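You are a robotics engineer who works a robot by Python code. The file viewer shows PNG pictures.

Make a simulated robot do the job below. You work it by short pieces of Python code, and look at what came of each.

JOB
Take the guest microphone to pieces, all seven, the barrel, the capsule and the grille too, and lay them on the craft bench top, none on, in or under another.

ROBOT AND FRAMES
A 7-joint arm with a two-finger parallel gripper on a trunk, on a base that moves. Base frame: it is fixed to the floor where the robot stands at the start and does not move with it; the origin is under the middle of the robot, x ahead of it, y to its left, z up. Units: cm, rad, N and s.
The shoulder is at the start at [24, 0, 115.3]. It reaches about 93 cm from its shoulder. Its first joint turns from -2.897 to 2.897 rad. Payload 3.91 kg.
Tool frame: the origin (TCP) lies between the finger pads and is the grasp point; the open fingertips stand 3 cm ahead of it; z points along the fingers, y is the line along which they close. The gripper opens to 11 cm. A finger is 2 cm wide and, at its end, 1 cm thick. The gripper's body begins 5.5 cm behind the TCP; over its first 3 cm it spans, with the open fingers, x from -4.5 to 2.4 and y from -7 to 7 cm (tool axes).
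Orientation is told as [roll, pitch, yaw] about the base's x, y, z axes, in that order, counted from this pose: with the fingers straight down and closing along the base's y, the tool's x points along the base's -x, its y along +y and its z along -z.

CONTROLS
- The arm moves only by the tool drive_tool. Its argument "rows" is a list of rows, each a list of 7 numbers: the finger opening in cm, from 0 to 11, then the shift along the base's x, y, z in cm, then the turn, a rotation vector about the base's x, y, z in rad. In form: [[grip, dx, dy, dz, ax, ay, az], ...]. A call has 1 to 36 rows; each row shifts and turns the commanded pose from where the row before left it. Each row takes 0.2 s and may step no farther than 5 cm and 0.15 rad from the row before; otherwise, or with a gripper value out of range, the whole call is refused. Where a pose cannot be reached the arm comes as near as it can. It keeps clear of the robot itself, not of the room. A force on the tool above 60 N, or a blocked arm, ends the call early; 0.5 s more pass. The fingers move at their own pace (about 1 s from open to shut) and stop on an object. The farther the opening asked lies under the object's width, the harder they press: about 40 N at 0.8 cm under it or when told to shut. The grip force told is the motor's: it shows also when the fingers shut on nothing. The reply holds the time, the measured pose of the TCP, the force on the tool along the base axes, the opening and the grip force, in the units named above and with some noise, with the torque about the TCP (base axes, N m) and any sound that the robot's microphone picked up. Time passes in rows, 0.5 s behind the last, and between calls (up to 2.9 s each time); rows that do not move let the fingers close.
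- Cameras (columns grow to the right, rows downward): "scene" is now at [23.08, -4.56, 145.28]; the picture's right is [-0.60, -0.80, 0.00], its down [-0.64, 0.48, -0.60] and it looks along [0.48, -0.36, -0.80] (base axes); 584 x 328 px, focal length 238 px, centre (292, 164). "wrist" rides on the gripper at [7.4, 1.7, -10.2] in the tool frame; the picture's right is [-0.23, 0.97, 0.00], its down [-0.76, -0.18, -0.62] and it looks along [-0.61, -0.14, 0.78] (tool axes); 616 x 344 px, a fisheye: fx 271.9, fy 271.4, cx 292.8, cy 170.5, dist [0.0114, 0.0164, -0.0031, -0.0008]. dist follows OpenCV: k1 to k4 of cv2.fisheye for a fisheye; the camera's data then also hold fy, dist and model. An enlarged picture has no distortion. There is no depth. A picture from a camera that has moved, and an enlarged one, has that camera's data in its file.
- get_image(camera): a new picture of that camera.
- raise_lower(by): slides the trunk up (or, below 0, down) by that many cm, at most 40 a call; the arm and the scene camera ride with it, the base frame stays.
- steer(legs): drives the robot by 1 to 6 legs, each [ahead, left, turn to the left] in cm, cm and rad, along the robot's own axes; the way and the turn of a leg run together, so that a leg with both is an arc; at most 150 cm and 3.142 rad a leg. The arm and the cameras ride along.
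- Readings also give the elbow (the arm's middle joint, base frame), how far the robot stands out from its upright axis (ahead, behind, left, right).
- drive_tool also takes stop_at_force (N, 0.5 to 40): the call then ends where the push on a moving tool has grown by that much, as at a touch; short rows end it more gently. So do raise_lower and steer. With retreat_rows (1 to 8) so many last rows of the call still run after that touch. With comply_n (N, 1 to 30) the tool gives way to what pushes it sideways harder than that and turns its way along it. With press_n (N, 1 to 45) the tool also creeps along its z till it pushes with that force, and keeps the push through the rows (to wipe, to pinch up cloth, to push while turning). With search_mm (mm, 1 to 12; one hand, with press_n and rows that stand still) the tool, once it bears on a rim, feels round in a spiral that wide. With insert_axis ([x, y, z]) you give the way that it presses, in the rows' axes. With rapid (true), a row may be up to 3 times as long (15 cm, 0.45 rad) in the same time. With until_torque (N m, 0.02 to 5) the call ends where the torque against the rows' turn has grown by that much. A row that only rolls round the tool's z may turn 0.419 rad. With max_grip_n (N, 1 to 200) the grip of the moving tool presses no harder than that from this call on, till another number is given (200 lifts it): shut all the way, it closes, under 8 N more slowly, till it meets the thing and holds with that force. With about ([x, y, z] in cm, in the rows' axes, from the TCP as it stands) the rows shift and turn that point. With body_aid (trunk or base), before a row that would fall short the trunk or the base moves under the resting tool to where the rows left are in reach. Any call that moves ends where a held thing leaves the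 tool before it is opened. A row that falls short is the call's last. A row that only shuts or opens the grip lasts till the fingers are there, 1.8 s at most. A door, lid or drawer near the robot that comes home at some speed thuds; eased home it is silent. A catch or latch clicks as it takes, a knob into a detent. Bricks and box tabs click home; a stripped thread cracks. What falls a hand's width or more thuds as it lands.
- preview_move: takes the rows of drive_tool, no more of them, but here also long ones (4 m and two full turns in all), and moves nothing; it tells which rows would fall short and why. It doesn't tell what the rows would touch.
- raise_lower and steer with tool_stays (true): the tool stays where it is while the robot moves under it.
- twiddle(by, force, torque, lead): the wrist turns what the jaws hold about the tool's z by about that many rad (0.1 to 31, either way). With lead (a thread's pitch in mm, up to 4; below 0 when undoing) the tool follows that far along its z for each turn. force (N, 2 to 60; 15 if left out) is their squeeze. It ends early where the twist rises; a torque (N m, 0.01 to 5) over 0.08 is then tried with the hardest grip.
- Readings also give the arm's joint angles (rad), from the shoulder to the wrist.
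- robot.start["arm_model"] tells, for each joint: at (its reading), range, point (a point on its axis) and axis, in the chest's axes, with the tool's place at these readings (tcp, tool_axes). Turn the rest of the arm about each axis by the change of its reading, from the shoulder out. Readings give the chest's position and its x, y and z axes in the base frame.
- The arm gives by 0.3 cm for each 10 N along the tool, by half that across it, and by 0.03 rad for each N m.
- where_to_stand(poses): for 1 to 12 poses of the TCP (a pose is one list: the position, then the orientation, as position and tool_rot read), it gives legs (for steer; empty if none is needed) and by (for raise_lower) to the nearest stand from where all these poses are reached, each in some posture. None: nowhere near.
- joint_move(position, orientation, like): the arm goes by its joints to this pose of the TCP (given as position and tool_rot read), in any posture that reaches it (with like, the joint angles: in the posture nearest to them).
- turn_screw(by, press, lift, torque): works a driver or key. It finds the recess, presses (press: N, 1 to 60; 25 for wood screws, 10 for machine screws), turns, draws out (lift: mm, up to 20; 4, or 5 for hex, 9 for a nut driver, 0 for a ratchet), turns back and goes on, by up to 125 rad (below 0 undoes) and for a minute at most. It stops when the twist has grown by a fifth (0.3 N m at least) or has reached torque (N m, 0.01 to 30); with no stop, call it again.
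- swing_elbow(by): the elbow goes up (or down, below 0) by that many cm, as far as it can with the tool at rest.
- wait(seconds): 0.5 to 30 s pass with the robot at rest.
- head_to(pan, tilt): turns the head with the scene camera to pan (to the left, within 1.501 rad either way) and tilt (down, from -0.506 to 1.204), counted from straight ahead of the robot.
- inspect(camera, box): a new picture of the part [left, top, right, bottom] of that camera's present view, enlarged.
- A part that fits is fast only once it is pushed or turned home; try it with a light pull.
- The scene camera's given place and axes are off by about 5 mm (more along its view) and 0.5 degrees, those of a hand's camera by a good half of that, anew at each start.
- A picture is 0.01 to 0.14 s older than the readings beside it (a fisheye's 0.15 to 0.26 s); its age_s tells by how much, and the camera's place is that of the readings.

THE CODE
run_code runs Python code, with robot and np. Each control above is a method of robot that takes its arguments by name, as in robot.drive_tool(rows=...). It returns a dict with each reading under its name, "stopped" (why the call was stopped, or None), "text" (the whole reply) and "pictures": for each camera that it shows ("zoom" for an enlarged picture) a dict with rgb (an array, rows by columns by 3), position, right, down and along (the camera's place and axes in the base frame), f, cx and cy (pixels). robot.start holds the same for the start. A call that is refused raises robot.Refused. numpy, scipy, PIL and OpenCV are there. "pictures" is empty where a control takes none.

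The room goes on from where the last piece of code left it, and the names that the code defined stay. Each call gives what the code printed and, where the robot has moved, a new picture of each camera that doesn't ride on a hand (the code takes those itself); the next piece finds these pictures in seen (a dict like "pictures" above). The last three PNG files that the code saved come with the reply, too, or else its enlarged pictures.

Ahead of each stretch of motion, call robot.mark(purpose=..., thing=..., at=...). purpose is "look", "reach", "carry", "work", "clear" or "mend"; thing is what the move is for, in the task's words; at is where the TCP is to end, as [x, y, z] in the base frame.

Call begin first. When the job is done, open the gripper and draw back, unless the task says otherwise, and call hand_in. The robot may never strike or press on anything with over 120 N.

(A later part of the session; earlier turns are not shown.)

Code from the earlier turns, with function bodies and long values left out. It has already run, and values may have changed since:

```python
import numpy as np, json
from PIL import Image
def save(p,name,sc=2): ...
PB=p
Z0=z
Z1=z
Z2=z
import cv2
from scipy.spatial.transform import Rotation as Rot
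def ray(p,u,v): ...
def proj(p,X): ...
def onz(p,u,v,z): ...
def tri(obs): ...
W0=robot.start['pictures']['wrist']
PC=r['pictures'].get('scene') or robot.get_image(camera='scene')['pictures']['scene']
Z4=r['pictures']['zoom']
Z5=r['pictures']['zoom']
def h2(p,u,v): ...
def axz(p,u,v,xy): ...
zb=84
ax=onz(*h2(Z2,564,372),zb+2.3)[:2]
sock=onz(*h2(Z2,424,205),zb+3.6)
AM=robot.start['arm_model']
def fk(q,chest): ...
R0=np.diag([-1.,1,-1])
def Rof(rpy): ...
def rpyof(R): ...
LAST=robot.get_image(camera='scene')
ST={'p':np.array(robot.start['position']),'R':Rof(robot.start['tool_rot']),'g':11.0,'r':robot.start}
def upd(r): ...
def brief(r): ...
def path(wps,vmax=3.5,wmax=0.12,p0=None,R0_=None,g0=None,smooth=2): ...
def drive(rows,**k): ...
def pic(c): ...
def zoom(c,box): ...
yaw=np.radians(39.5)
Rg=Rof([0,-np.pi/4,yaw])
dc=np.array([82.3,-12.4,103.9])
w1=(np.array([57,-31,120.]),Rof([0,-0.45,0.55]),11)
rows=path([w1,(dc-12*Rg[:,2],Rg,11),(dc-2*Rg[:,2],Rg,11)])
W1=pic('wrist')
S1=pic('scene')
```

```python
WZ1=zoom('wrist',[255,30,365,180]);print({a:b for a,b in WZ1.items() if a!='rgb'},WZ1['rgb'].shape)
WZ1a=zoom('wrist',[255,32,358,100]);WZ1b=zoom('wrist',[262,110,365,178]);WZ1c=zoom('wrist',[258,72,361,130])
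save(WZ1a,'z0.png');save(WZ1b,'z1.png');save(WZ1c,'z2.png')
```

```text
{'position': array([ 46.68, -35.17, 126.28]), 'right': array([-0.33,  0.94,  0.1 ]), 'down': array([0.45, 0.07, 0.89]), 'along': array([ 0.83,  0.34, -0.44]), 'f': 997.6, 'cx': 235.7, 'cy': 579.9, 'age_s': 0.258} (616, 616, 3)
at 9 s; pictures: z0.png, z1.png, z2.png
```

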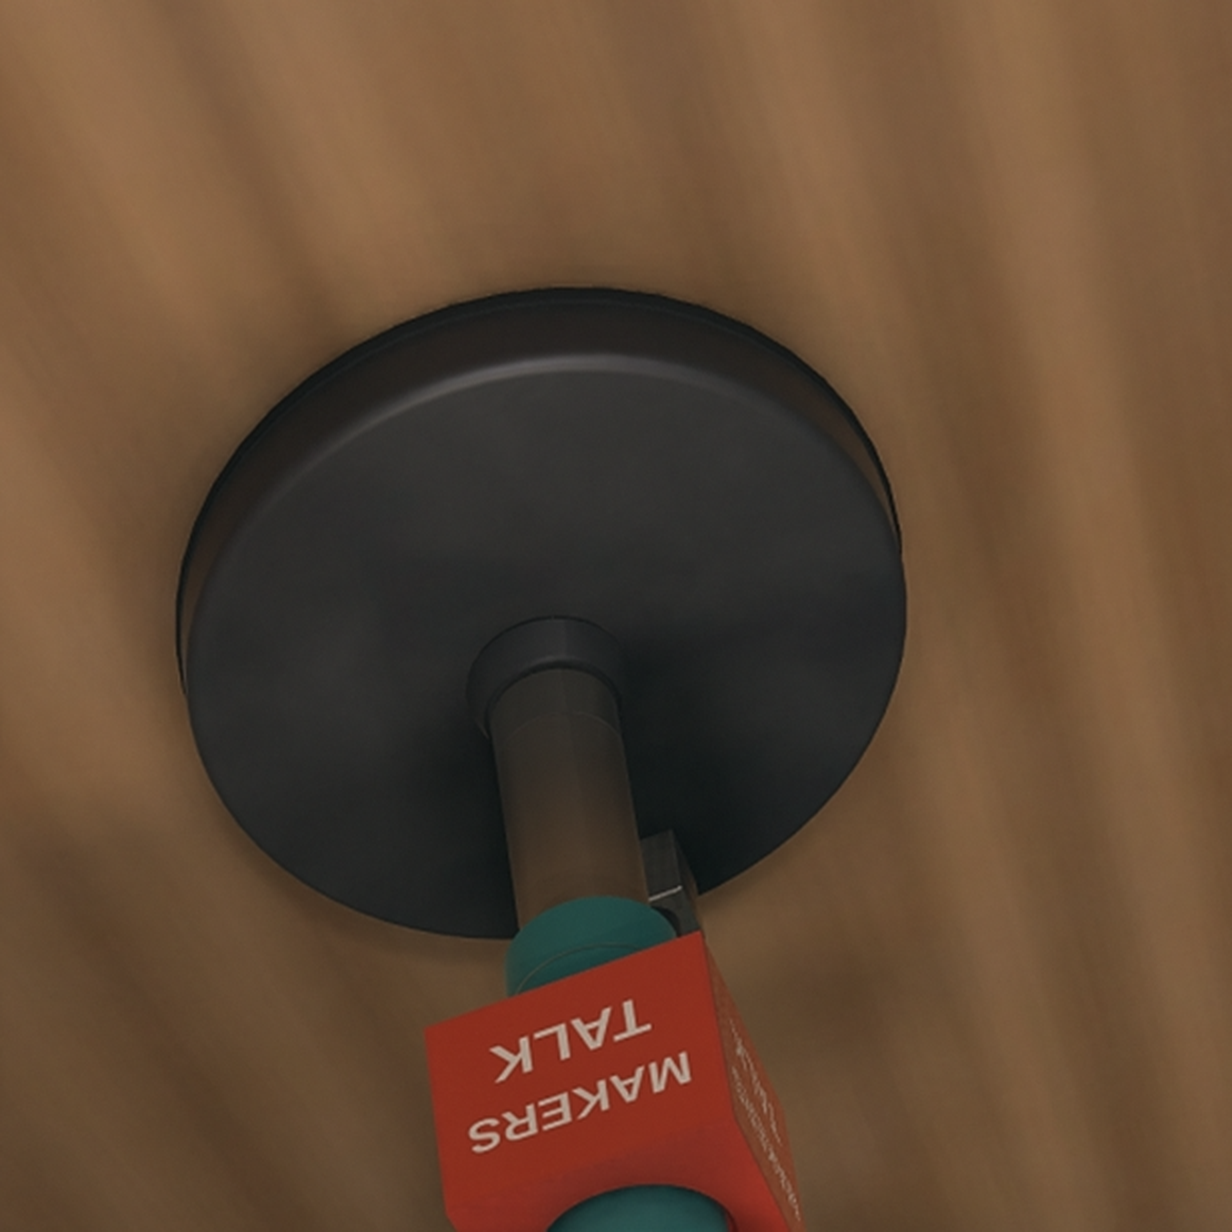

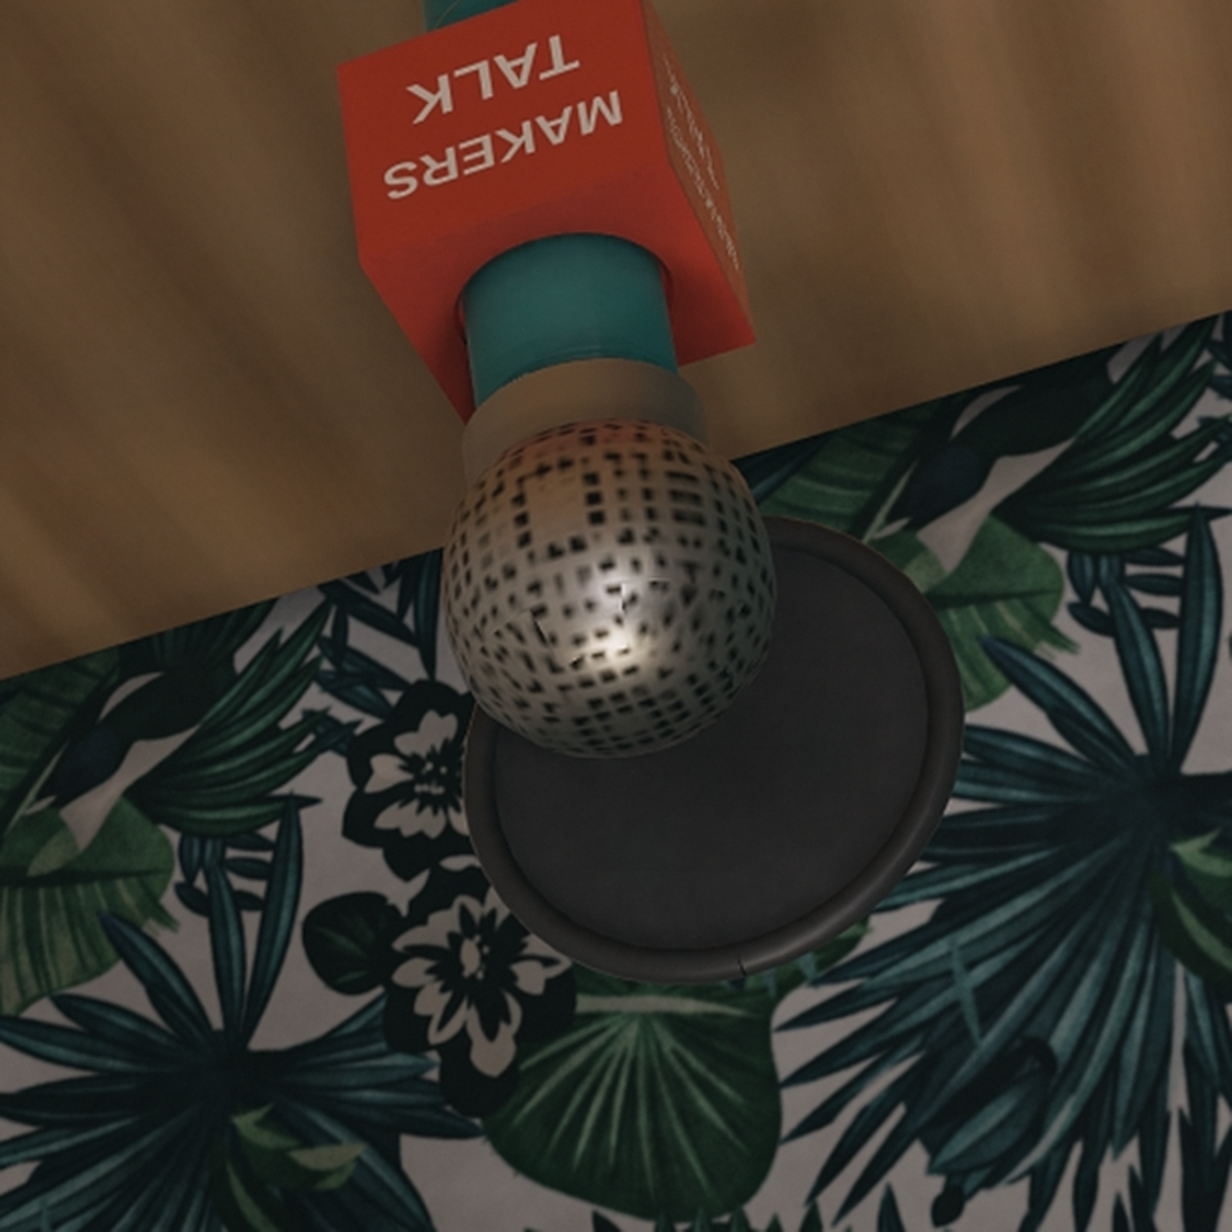

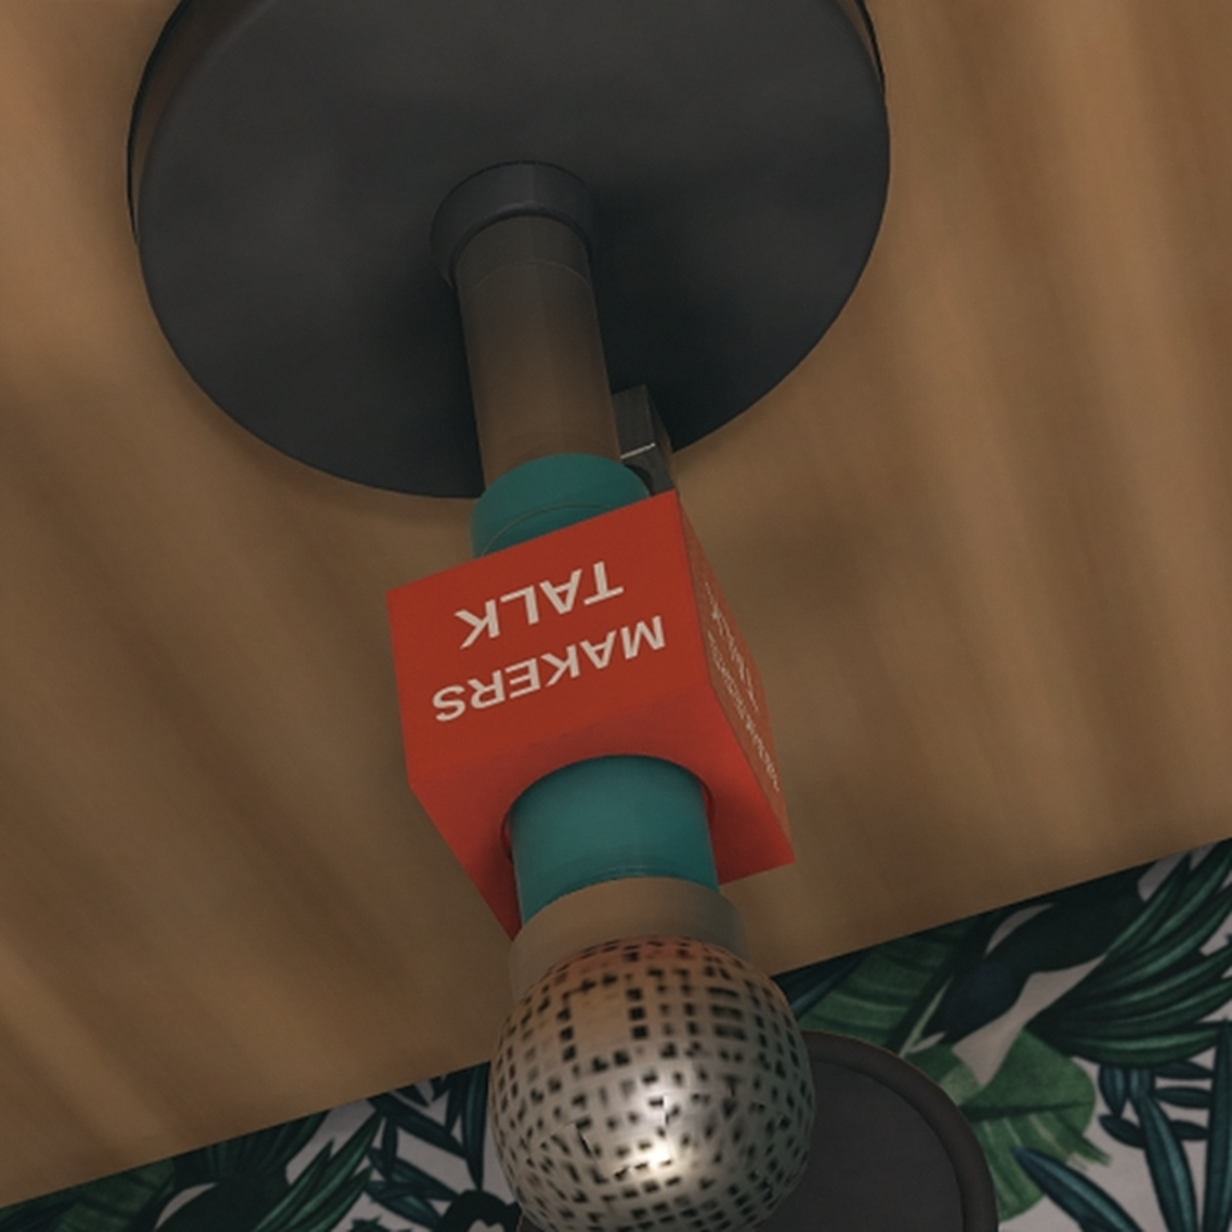

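```python
SZ1a=zoom('scene',[245,122,341,176]);SZ1b=zoom('scene',[245,152,341,206]);SZ1c=zoom('scene',[350,100,460,162])
save(SZ1a,'z0.png');save(SZ1b,'z1.png');save(SZ1c,'z2.png')
```

```text
at 9 s; pictures: z0.png, z1.png, z2.png
```

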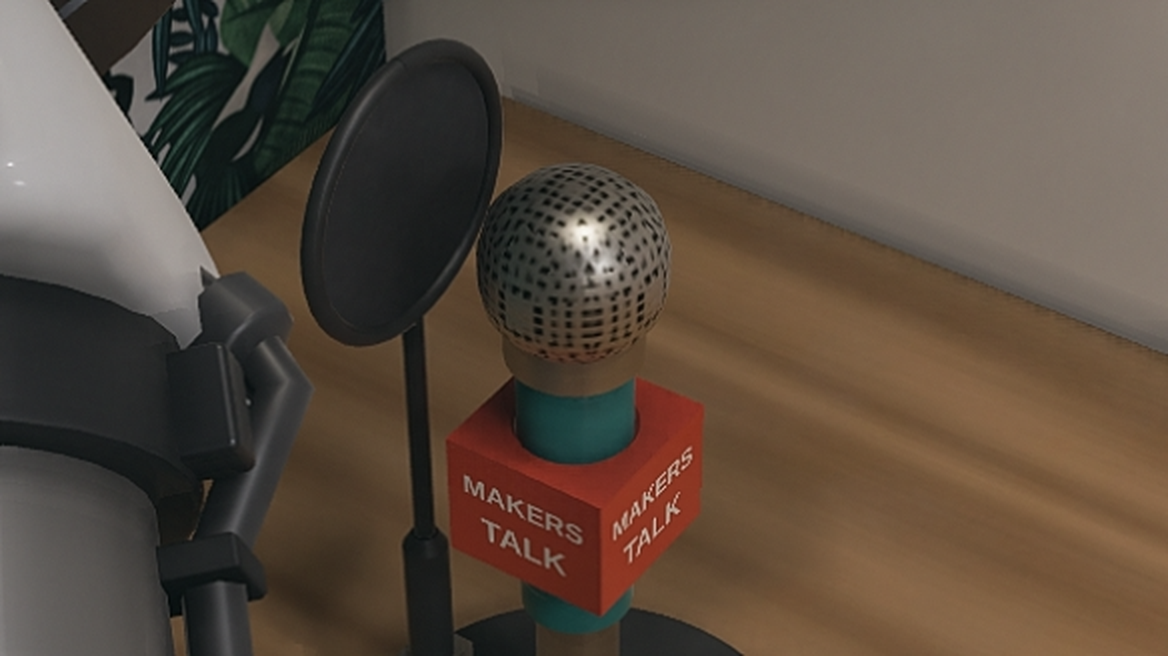

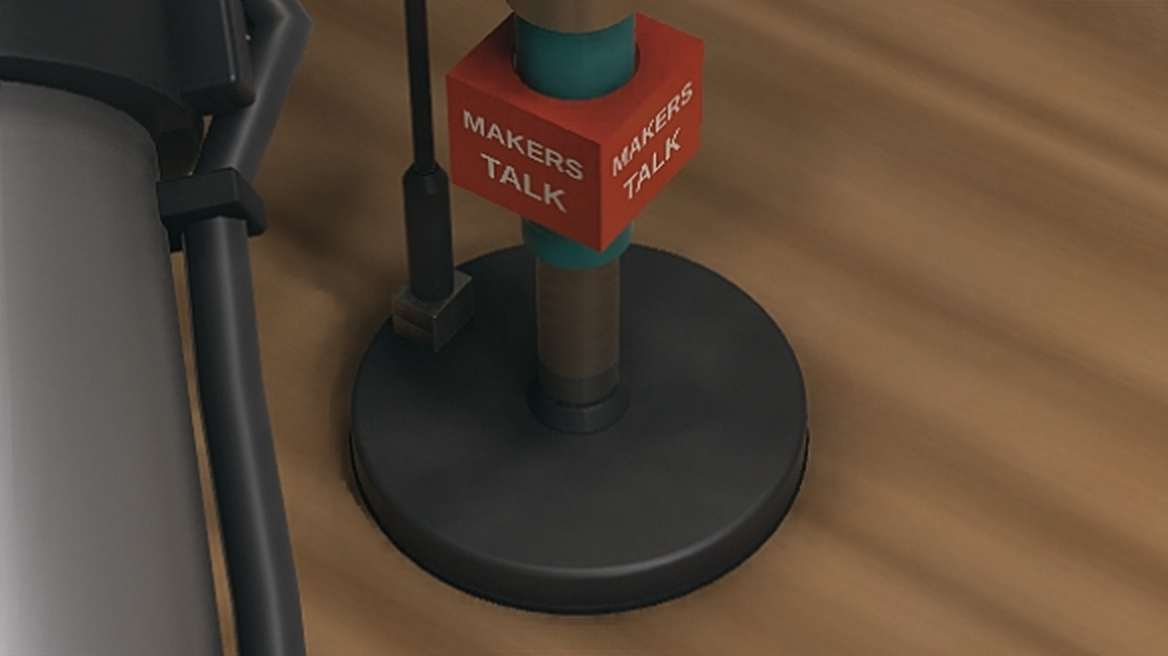

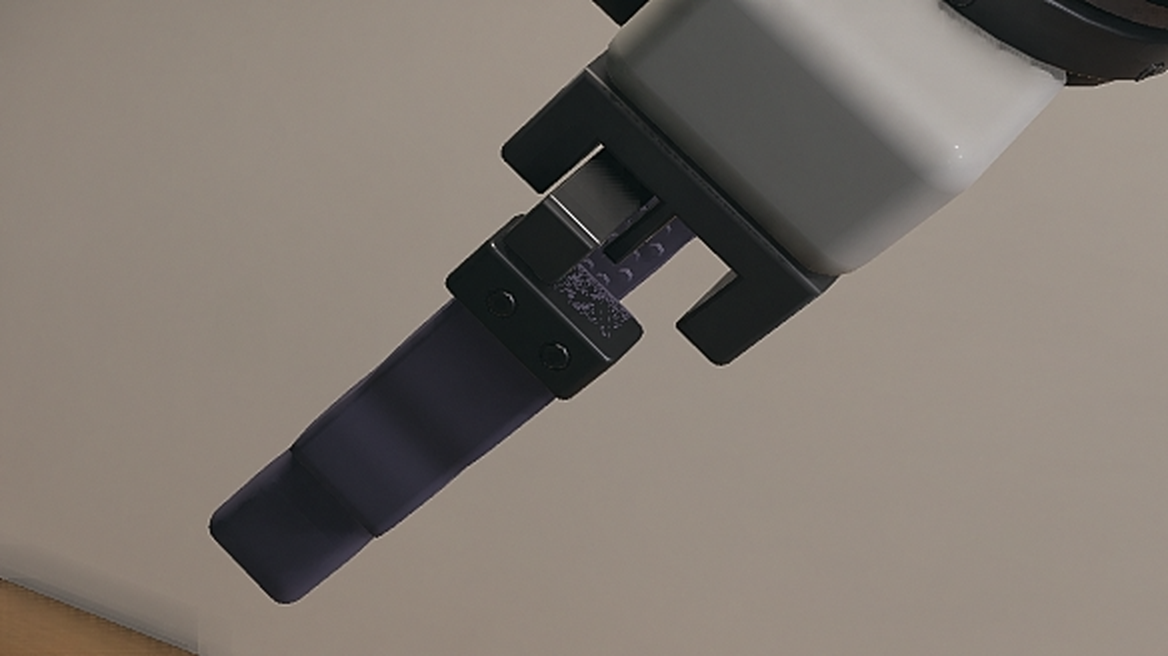

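```python
OBS={
'f_bn':[(WZ1c,678,491),(SZ1a,601,615),(Z2,632,218),(Z5,667,274)],
'f_br':[(WZ1c,388,592),(SZ1a,702,510),(Z2,757,137),(Z5,886,249)],
'f_tr':[(WZ1c,410,780),(SZ1a,704,406),(Z2,789,20),(Z5,1023,138)],
'f_tn':[(WZ1c,713,685),(SZ1a,601,503),(Z2,655,103),(Z5,790,165)],
'f_tl':[(WZ1c,795,861),(SZ1a,447,438),(Z1,458,476),(Z4,319,503)],
's_bn':[(WZ1c,645,386),(SZ1b,436,352),(Z2,417,269),(Z5,330,244)],
's_tn':[(WZ1c,656,445),(SZ1b,434,316),(Z5,361,209)],
'ball':[(WZ1b,609,588),(SZ1a,574,263),(Z1,650,320)],
'seam':[(WZ1b,743,968),(SZ1a,402,62),(Z1,495,58),(Z4,683,50)],
'FL':[(W1,762,229),(PB,558,420),(PC,757,231)],
'BL':[(W1,498,304),(Z0,555,60)],
}
for k,v in OBS.items(): print(k,tri([h2(*o) for o in v[:2]]),tri([h2(*o) for o in v]))
print('FR',tri([h2(W0,403,79),(S1,506,327)]),'BR',tri([h2(W0,277,368),(S1,509,216)]))
# finger overlay
def overlay(p,pts,name,sc=2,col=(0,255,0)):
    im=np.array(Image.fromarray(p['rgb']).resize((p['rgb'].shape[1]*sc,p['rgb'].shape[0]*sc),Image.LANCZOS))
    for X in pts:
        X=np.atleast_2d(X);uv=(proj(p,X)+0.25)*sc
        if len(uv)==1: cv2.circle(im,tuple(int(round(a)) for a in uv[0]),3,col,-1)
        else: cv2.polylines(im,[np.round(uv*8).astype(np.int32)],False,col,1,cv2.LINE_AA,3)
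    Image.fromarray(im).save(name)
def fing(p,R,w):
    o=[]
    for s in(-1,1):
        for yy in (w/2,w/2+1):
            o.append(p+np.array([[-1,s*yy,-3],[-1,s*yy,3],[1,s*yy,3],[1,s*yy,-3]])@R.T)
    return o
overlay(SZ1c,fing(ST['p'],ST['R'],11.03),'z0.png');overlay(W1,fing(ST['p'],ST['R'],11.03),'z1.png')
```

```text
f_bn (array([ 78.06, -16.17,  92.32]), [0.3, 0.3]) (array([ 77.98, -16.22,  92.51]), [0.23, 0.38, 0.23, 0.3])
f_br (array([ 81.2 , -19.88,  92.41]), [0.27, 0.27]) (array([ 81.18, -19.88,  92.49]), [0.22, 0.31, 0.26, 0.34])
f_tr (array([ 81.28, -19.86,  96.13]), [0.25, 0.25]) (array([ 81.27, -19.88,  96.3 ]), [0.13, 0.38, 0.2, 0.36])
f_tn (array([ 78.09, -16.18,  96.25]), [0.22, 0.22]) (array([ 78.09, -16.19,  96.34]), [0.16, 0.28, 0.16, 0.25])
f_tl (array([ 81.82, -12.94,  96.09]), [0.3, 0.3]) (array([ 81.75, -13.  ,  96.25]), [0.23, 0.39, 0.23, 0.32])
s_bn (array([ 84.28, -12.7 ,  82.96]), [0.4, 0.4]) (array([ 84.13, -12.78,  83.21]), [0.35, 0.48, 0.26, 0.28])
s_tn (array([ 84.28, -12.69,  84.49]), [0.38, 0.38]) (array([ 84.35, -12.68,  84.55]), [0.28, 0.47, 0.19])
ball (array([ 81.61, -16.37, 101.37]), [0.24, 0.24]) (array([ 81.41, -16.47, 101.51]), [0.24, 0.28, 0.13])
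seam (array([ 85.57, -12.93, 105.44]), [0.25, 0.25]) (array([ 85.62, -12.94, 105.54]), [0.14, 0.36, 0.16, 0.31])
FL (array([92.63, 12.82, 80.92]), [0.57, 0.57]) (array([92.78, 13.  , 80.69]), [0.64, 0.53, 0.17])
BL (array([119.65, -19.75,  81.86]), [0.05, 0.05]) (array([119.65, -19.75,  81.86]), [0.05, 0.05])
FR (array([ 24.22, -43.22,  93.74]), [2.75, 2.75]) BR (array([ 50.82, -79.04,  83.03]), [0.41, 0.41])
at 9 s; pictures: z0.png, z1.png
```

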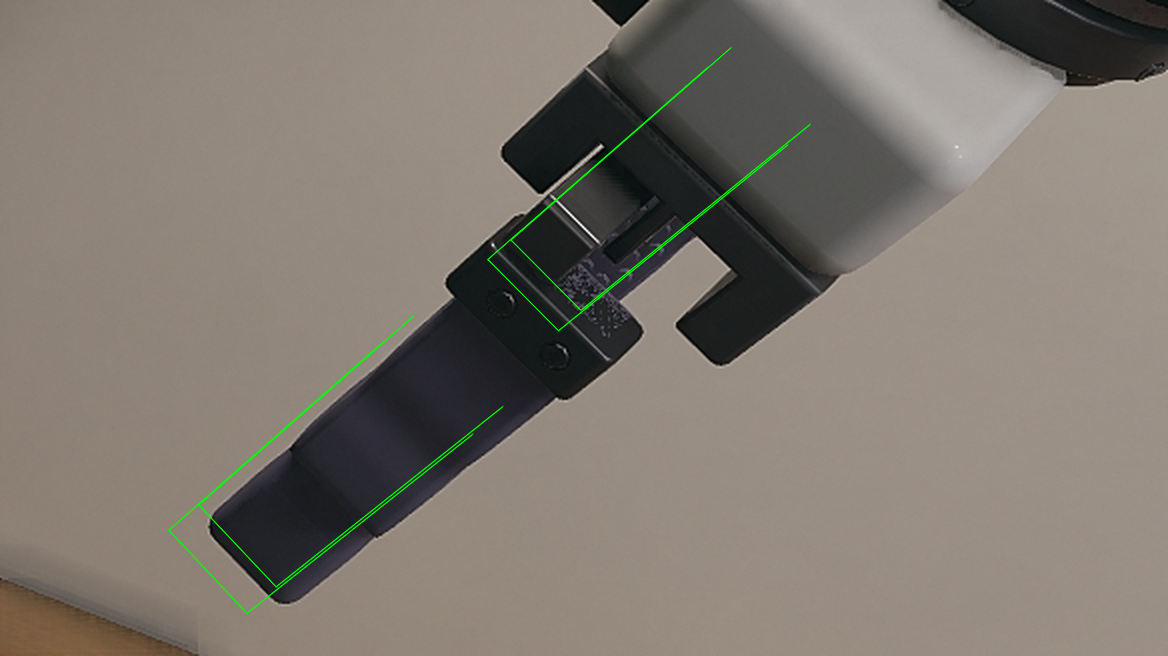

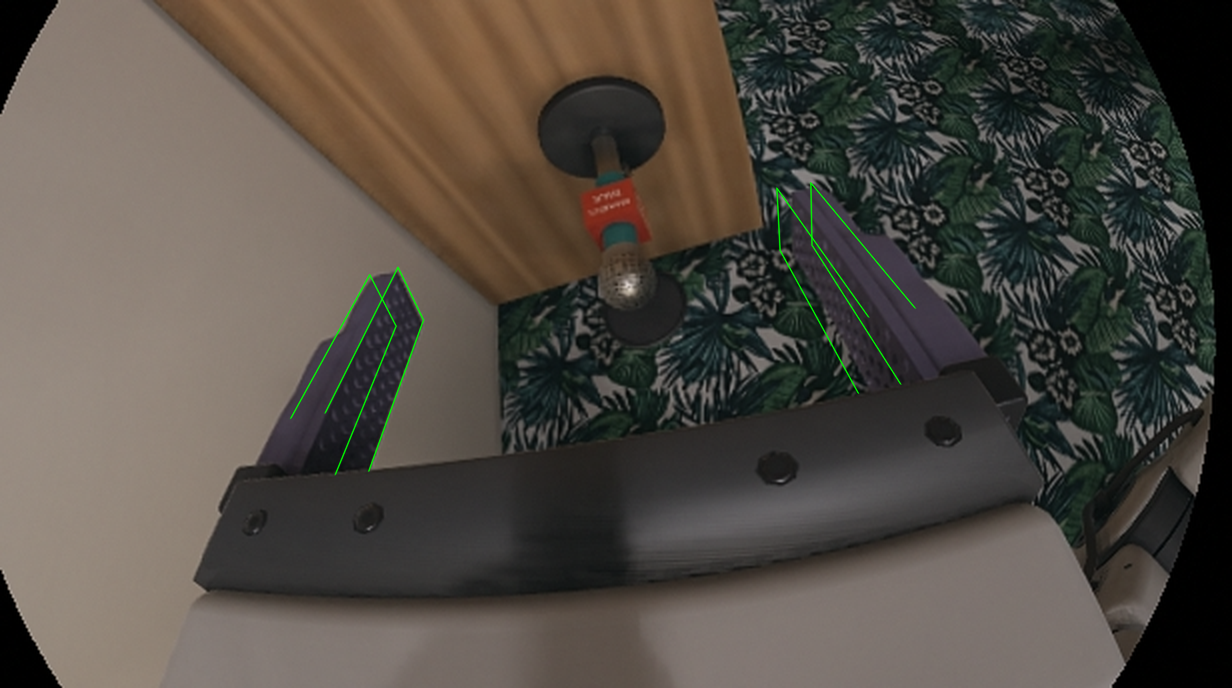

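```python
FZ1=zoom('wrist',[170,120,230,180]);FZ2=zoom('wrist',[385,85,445,145]);FPOSE=(ST['p'].copy(),ST['R'].copy())
yaw=np.radians(41)
Rg=Rof([0,-np.pi/4,yaw]);dc=np.array([85.6,-12.95,101.5])
robot.mark(purpose="reach",thing="pop filter",at=list(dc-2.2*Rg[:,2]))
rows=path([(dc-13*Rg[:,2],Rg,11)])
print(robot.preview_move(rows=rows)['text'])
r=drive(rows)
W2=pic('wrist');S2=pic('scene');save(W2,'w.png');POSE2=(ST['p'].copy(),ST['R'].copy())
save(FZ1,'z0.png',1);save(FZ2,'z1.png',1)
```

```text
every row is in reach
t 11.7 pos [78.83, -19.3, 110.7] rot [0.003, -0.786, 0.72] F [-0.9, -0.3, -0.7] T [0.01, -0.04, 0.0] w 11.03 ff 0.0 
 q [-0.269, 1.967, 1.676, 1.674, 1.874, 1.82, 1.105] elbow [57.32, 5.4, 128.65] stopped None
  >> joints allow a turn about the tool's z of: [1.92, -4.189]
at 12 s; pictures: scene, w.png, z0.png, z1.png
```

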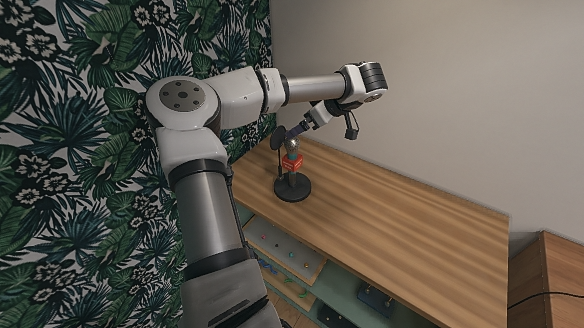

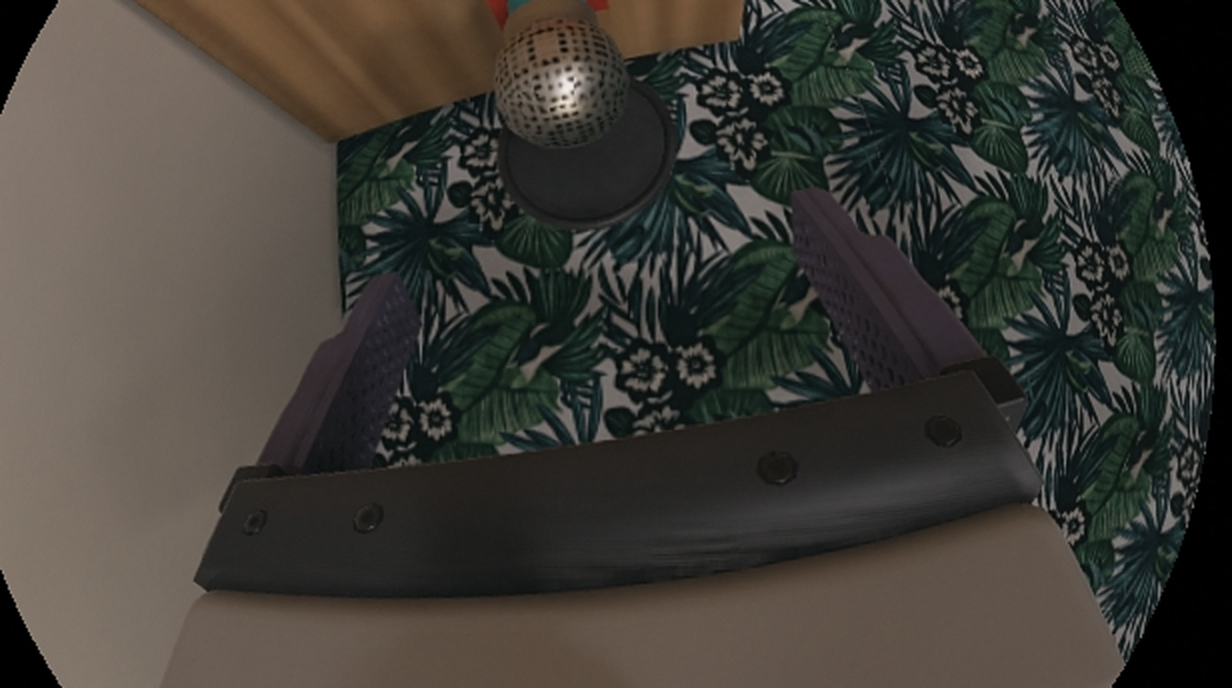

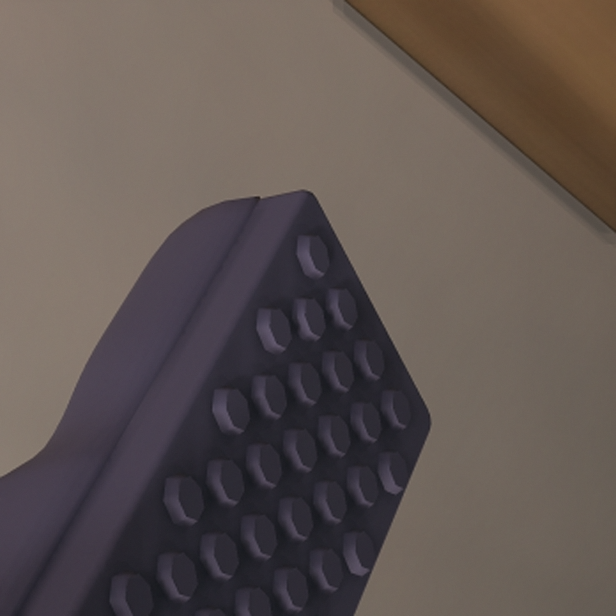

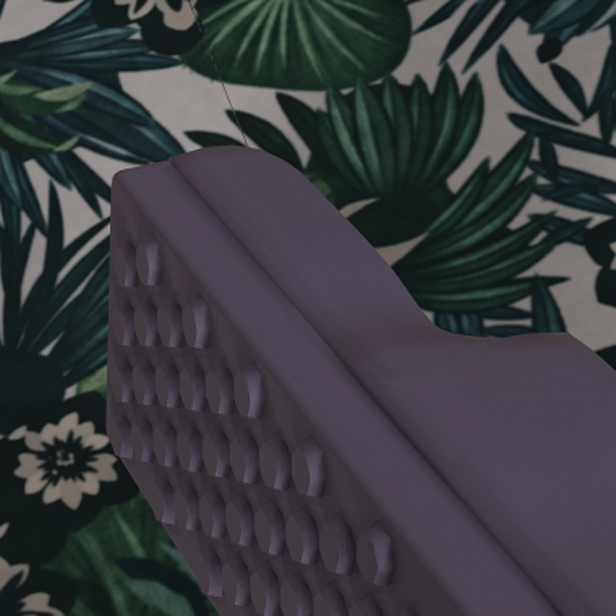

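```python
WZ2=zoom('wrist',[238,0,358,120]);save(WZ2,'z0.png')
SZ2=zoom('scene',[245,105,355,167]);save(SZ2,'z1.png')
```

```text
at 12 s; pictures: z0.png, z1.png
```

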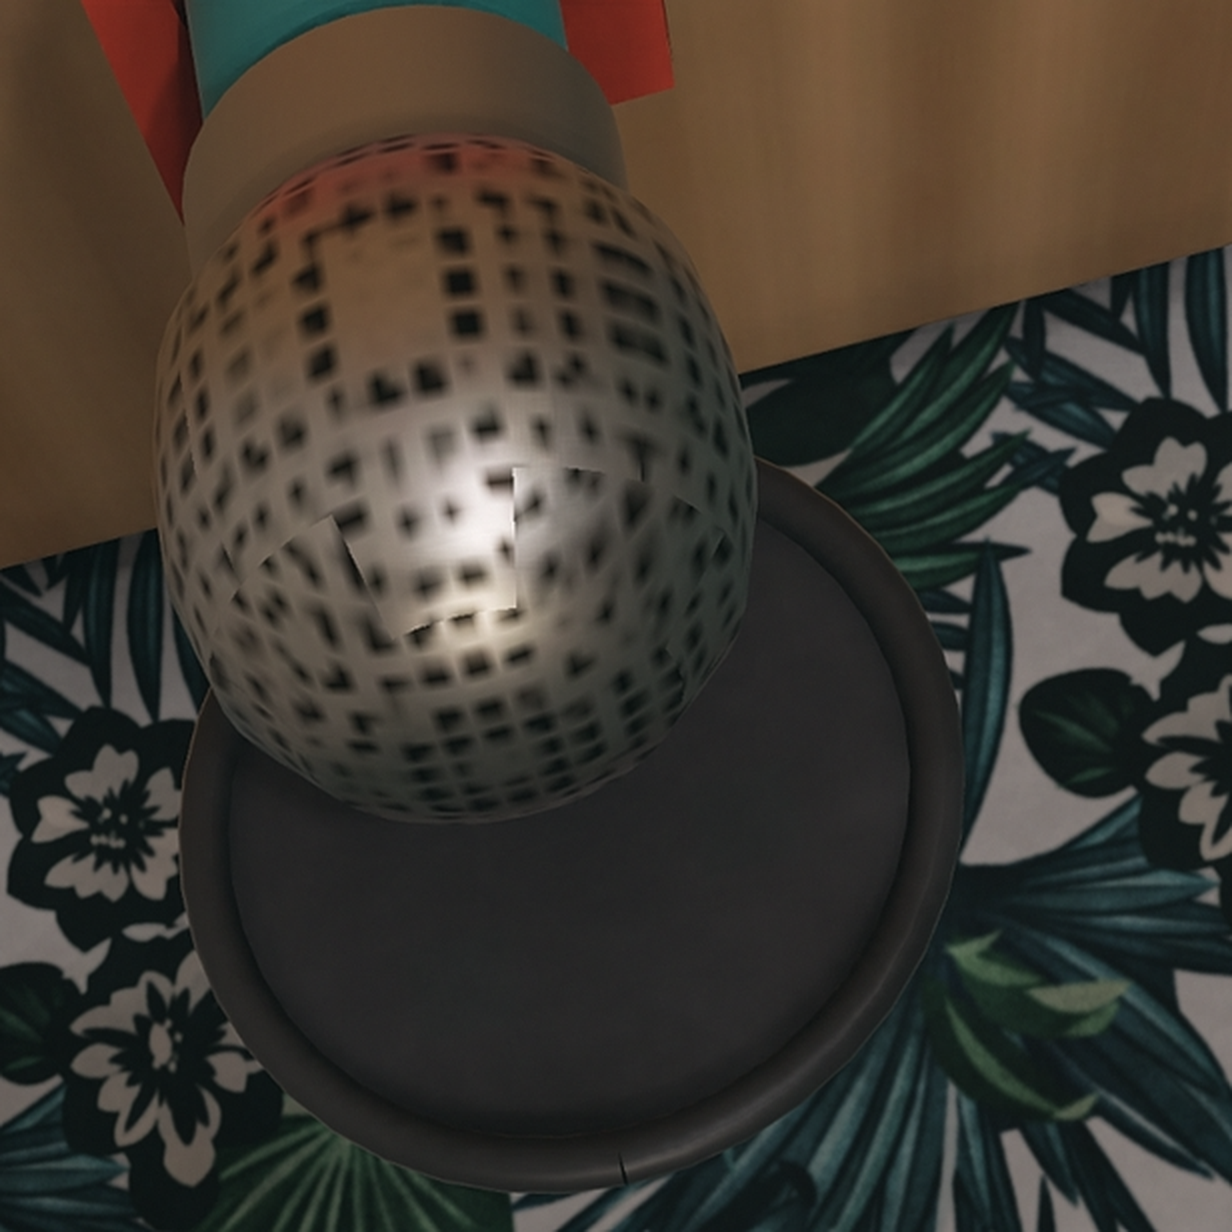

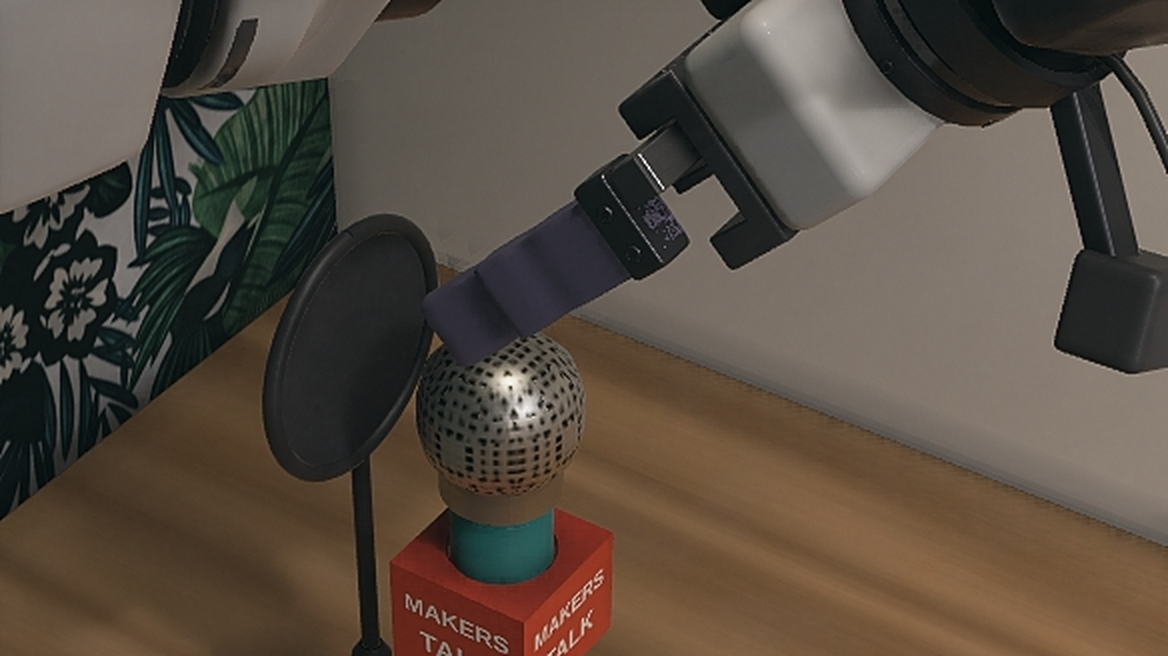

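```python
from scipy.optimize import least_squares
def iswrist(p): return p.get('model')=='fisheye' or p['rgb'].shape[0]==616
CAL={'s':np.zeros(6),'w':np.zeros(6)}
def cor(p,cal=None):
    cal=cal or CAL;e=cal['w' if iswrist(p) else 's']
    M=np.stack([p['right'],p['down'],p['along']],1);Uu,_,Vt=np.linalg.svd(M);M=Uu@Vt
    M2=M@Rot.from_rotvec(e[3:]).as_matrix()
    q=dict(p);q['position']=np.array(p['position'])+M@e[:3];q['right'],q['down'],q['along']=M2.T
    return q
OBS['seam'].append((WZ2,622,1172));OBS['f_tl'].append((WZ2,675,87));OBS['FL'].append((W2,741,39));OBS['BL'].append((W2,337,141))
OBS['BR']=[(W0,277,368),(S1,1018,432)]
OBS.pop('ball',None)
BALL=[(WZ2,[(155,430),(172,580),(230,715),(330,795),(460,824),(600,785),(700,690),(757,510),(735,350),(680,245),(560,150),(430,134),(300,175),(200,280)]),
      (WZ1b,[(441,590),(490,707),(610,756),(727,705),(776,590),(730,470),(610,419),(492,468)]),
      (SZ1a,[(477,262),(505,193),(574,164),(643,194),(671,263),(643,332),(505,332)])]
DISC=[(WZ2,[(180,830),(205,975),(300,1105),(420,1170),(540,1193),(700,1165),(850,1065),(935,935),(963,770),(925,615),(850,520),(775,465)]),
      (WZ1b,[(463,780),(500,895),(590,965),(680,983),(790,962),(900,880),(965,720),(920,590),(800,519)]),
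      (SZ1a,[(301,255),(320,160),(375,72),(443,39),(490,70),(502,130),(356,347),(315,315)])]
TOOLOBS=[(FZ1,FPOSE,'a-',312,190),(FZ1,FPOSE,'b-',432,422),(FZ2,FPOSE,'a+',113,172),(FZ2,FPOSE,'b+',107,445)]
TOOLOBS2=[(SZ1c,FPOSE,'sb',501,302),(SZ1c,FPOSE,'sa',554,355),(SZ2,POSE2,'sb',607,213),(SZ2,POSE2,'sa',633,255),(SZ1c,FPOSE,'tip',246,565),(SZ2,POSE2,'tip',440,337)]
names=list(OBS)
def angres(p,u,v,X):
    o,d=ray(p,u,v);e=X-o;e=e/np.linalg.norm(e);c=np.cross(d,e);return [c@p['right'],c@p['down']]
def unpack(x):
    return {'s':x[:6],'w':x[6:12]},x[12:16],x[16:22],x[22:28],dict(zip(names,x[28:].reshape(-1,3)))
th=np.linspace(0,2*np.pi,361)
def res(x,verbose=False):
    cal,ball,disc,tp,P=unpack(x);r=[]
    r+=list(x[:3]/[.3,.3,.5])+list(x[3:6]/0.006)+list(x[6:9]/[.18,.18,.3])+list(x[9:12]/0.0035)
    for k in names:
        for p,u,v in OBS[k]:
            s=0.0012 if p['f']>500 else 0.004
            a=np.array(angres(*h2(cor(p,cal),u,v),P[k]))/s;r+=list(a)
            if verbose and abs(a).max()>1.5:print(k,u,v,a)
    for p,l in BALL:
        q=cor(p,cal)
        for u,v in l:
            o,d=ray(*h2(q,u,v));D=np.linalg.norm(ball[:3]-o);r.append((np.linalg.norm(np.cross(ball[:3]-o,d))-ball[3])/D/0.003)
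    ring=disc[:3]+disc[4]*(np.outer(np.cos(th),[-np.sin(disc[3]),np.cos(disc[3]),0])+np.outer(np.sin(th),[0,0,1]))
    for p,l in DISC:
        q=cor(p,cal)
        for u,v in l:
            o,d=ray(*h2(q,u,v));D=np.linalg.norm(disc[:3]-o);r.append((np.linalg.norm(np.cross(ring-o,d),axis=1).min()-disc[5])/D/0.003)
    r.append((disc[5]-0.28)/0.02)
    a,b,c,s,sy,sz=tp
    T={'a-':(a,-b,c),'b-':(-a,-b,c),'a+':(a,b,c),'b+':(-a,b,c),'sa':(s,sy,sz),'sb':(-s,sy,sz),'tip':(0,6.2,c-0.1)}
    r+=[(a-1)/.1,(b-5.6)/.08,(c-3)/.1,(s-.65)/.3,(sy-7)/.6,(sz+3.5)/1]
    for p,(pp,RR),k,u,v in TOOLOBS: r+=list(np.array(angres(cor(p,cal),u,v,pp+RR@T[k]))/0.003)
    for p,(pp,RR),k,u,v in TOOLOBS2: r+=list(np.array(angres(*h2(cor(p,cal),u,v),pp+RR@T[k]))/0.002)
    # structure
    r+=[(P['f_bn'][2]-P['f_br'][2])/.04,(P['f_tn'][2]-P['f_tr'][2])/.04,(P['f_tn'][2]-P['f_tl'][2])/.04,(P['FL'][2]-P['BL'][2])/.1,(P['FL'][2]-P['BR'][2])/.1]
    r+=list(((P['f_tl']+P['f_tr'])[:2]/2-ball[:2])/.08)+list((P['seam'][:2]-disc[:2])/.15)
    return np.array(r)
x0=np.r_[np.zeros(12),81.6,-16.4,101.4,2.6,85.6,-12.95,101.5,0.715,3.7,0.28,1,5.6,3,.65,7,-3.5,np.concatenate([tri([h2(*o) for o in OBS[k]])[0] for k in names])]
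sol=least_squares(res,x0,loss='soft_l1',x_scale='jac')
cal,ball,disc,tp,PT=unpack(sol.x);rr=res(sol.x,True)
np.set_printoptions(precision=3,suppress=True)
print('rms',np.sqrt((rr**2).mean()),cal,'\nball',ball,'\ndisc',disc,'\ntp',tp)
for k in names:print(k,PT[k])
sd=np.sqrt(np.diag(np.linalg.inv(sol.jac.T@sol.jac)));print(sd[:22])
CAL.update(cal)
```

```text
BL 337 141 [ 0.08 -1.79]
rms 0.5496438769374031 {'s': array([-0.144, -0.205,  0.371, -0.   , -0.004,  0.008]), 'w': array([-0.178, -0.024,  0.196,  0.008, -0.002, -0.006])} 
ball [ 82.554 -16.273 100.515   2.518] 
disc [ 86.612 -12.694 100.467   0.715   3.961   0.28 ] 
tp [ 0.991  5.644  2.968  0.537  7.756 -5.517]
f_bn [ 79.053 -16.06   91.216]
f_br [ 82.316 -19.803  91.212]
f_tr [ 82.306 -19.797  95.155]
f_tn [ 79.101 -16.022  95.162]
f_tl [ 82.809 -12.784  95.162]
s_bn [ 85.435 -12.55   81.611]
s_tn [ 85.483 -12.503  83.098]
seam [ 86.583 -12.758 104.626]
FL [93.372 13.484 79.753]
BL [122.27  -19.57   79.766]
BR [ 52.331 -81.943  79.752]
[0.152 0.164 0.101 0.002 0.003 0.002 0.04  0.074 0.117 0.002 0.001 0.004
 0.13  0.086 0.12  0.027 0.147 0.106 0.115 0.025 0.045 0.02 ]
at 12 s; pictures: none, as the robot has not moved
```

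```python
dc=disc[:3].copy()
pg=dc-2.2*Rg[:,2]
robot.mark(purpose="reach",thing="pop filter",at=list(pg))
r=drive(path([(pg,Rg,10.2)],vmax=2.5),stop_at_force=None) if False else drive(path([(pg,Rg,10.4)],vmax=2.5))
W3=pic('wrist');POSE3=(ST['p'].copy(),ST['R'].copy())
ring=lambda c,R_,n: c+R_*(np.outer(np.cos(th),[-np.sin(n),np.cos(n),0])+np.outer(np.sin(th),[0,0,1]))
def ztool(p,R,w):
    return [p+np.array([[-1,s*w/2,-3],[-1,s*w/2,3],[1,s*w/2,3],[1,s*w/2,-3]])@R.T for s in(-1,1)]
ov=[ring(dc,disc[4],disc[3]),ball[:3]]+ztool(ST['p'],ST['R'],r['gripper_width']+.25)
overlay(cor(W3),ov,'w.png')
SZ3=zoom('scene',[245,110,355,172]);overlay(cor(SZ3),ov,'z1.png')
```

```text
t 13.6 pos [85.13, -13.79, 101.97] rot [0.007, -0.786, 0.709] F [0.3, -0.5, 0.0] T [-0.01, -0.01, -0.02] w 10.53 ff 0.0 
 q [-0.337, 1.833, 1.805, 1.595, 2.037, 1.641, 1.169] elbow [57.86, 7.83, 123.75] stopped None
  >> joints allow a turn about the tool's z of: [1.92, -4.538]
at 14 s; pictures: scene, w.png, z1.png
```

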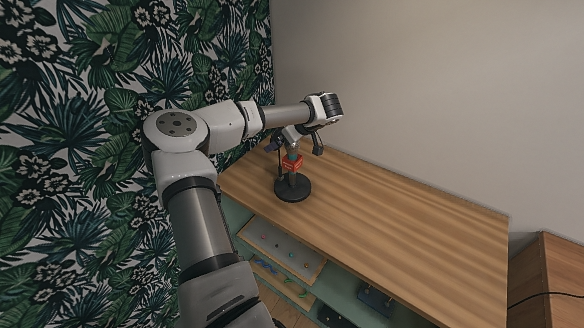

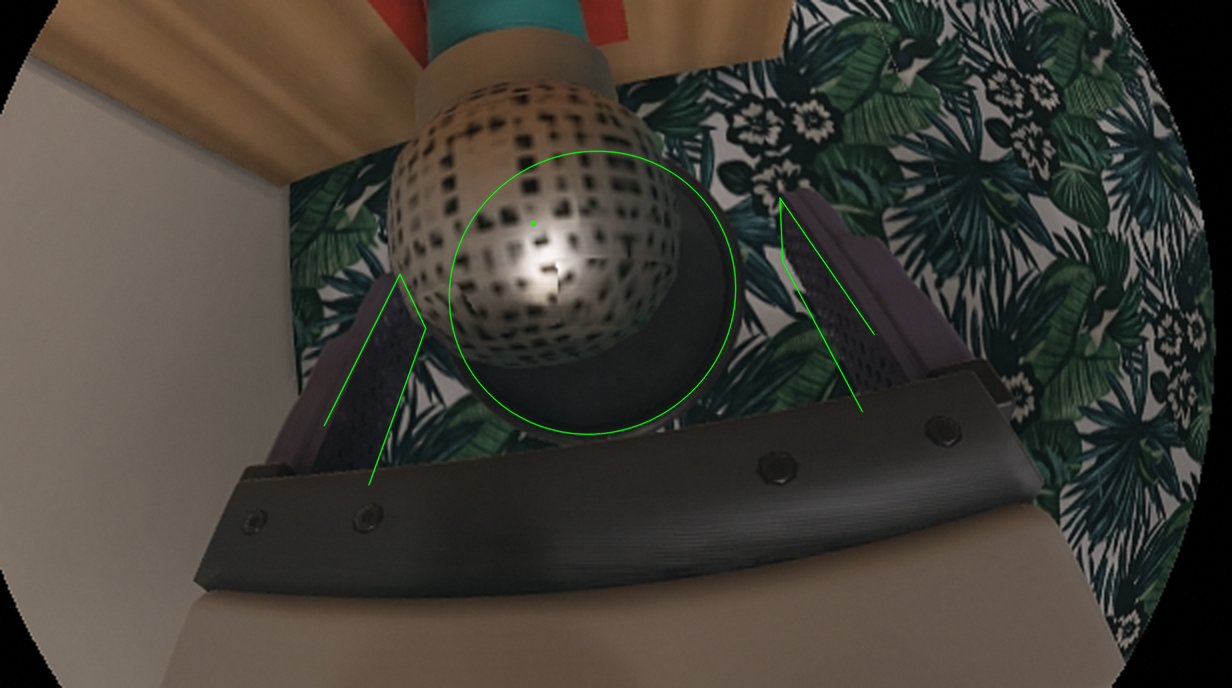

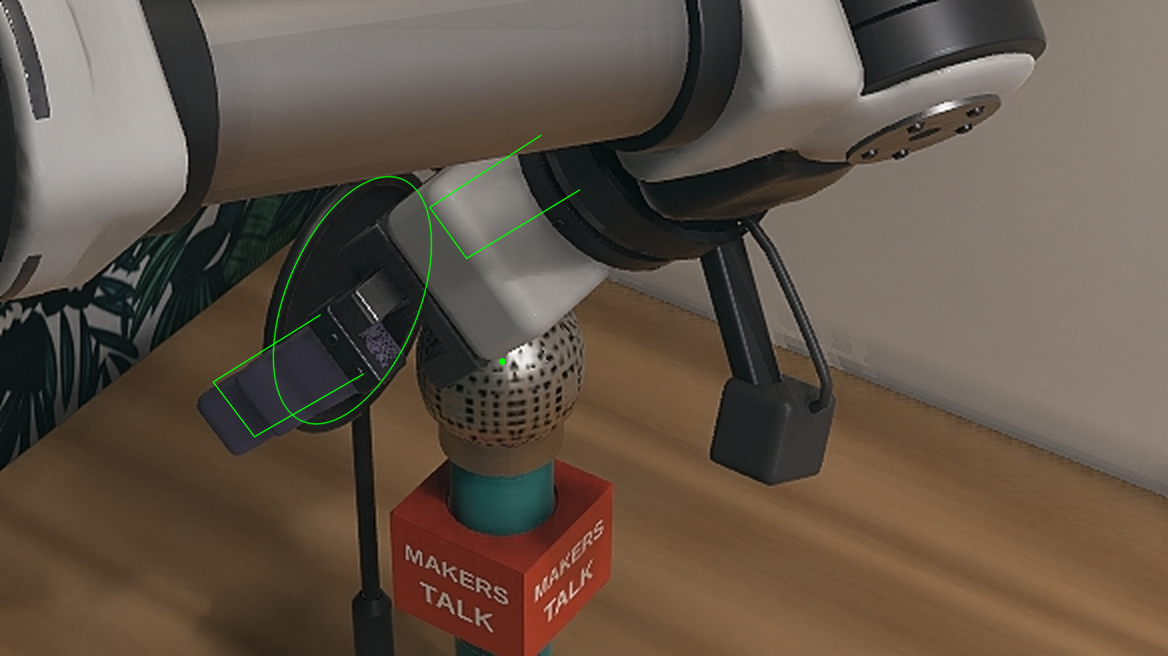

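```python
d=pg-ST['p']
rows=[[9.6]+list(map(float,d*0.8))+[0,0,0],[0,0,0,0,0,0,0],[0,0,0,0,0,0,0]]
r=drive(rows,max_grip_n=25)
robot.mark(purpose="work",thing="pop filter",at=list(pg+[0,0,1.2]))
r=drive([[0,0,0,0.3,0,0,0]]*4,stop_at_force=12)
SZ=zoom('scene',[245,145,355,207]);save(SZ,'z1.png')
save(pic('wrist'),'w.png')
```

```text
t 15.3 pos [85.53, -13.82, 101.98] rot [0.007, -0.786, 0.709] F [2.3, -1.1, 0.1] T [0.01, 0.0, 0.0] w 8.43 ff 22.3 
 q [-0.333, 1.833, 1.806, 1.583, 2.037, 1.635, 1.178] elbow [58.13, 8.25, 124.03] stopped None
  >> mean force: [2.11, -1.66, 0.5]
  >> joints allow a turn about the tool's z of: [1.92, -4.538]
t 16.6 pos [85.36, -13.56, 103.22] rot [0.002, -0.784, 0.712] F [0.0, -0.3, -0.4] T [0.01, -0.01, -0.01] w 8.43 ff 22.5 
 q [-0.344, 1.85, 1.791, 1.588, 2.023, 1.641, 1.189] elbow [57.81, 8.53, 124.6] stopped None
  >> joints allow a turn about the tool's z of: [1.92, -4.538]
  >> heard: pop
at 17 s; pictures: scene, z1.png, w.png
```

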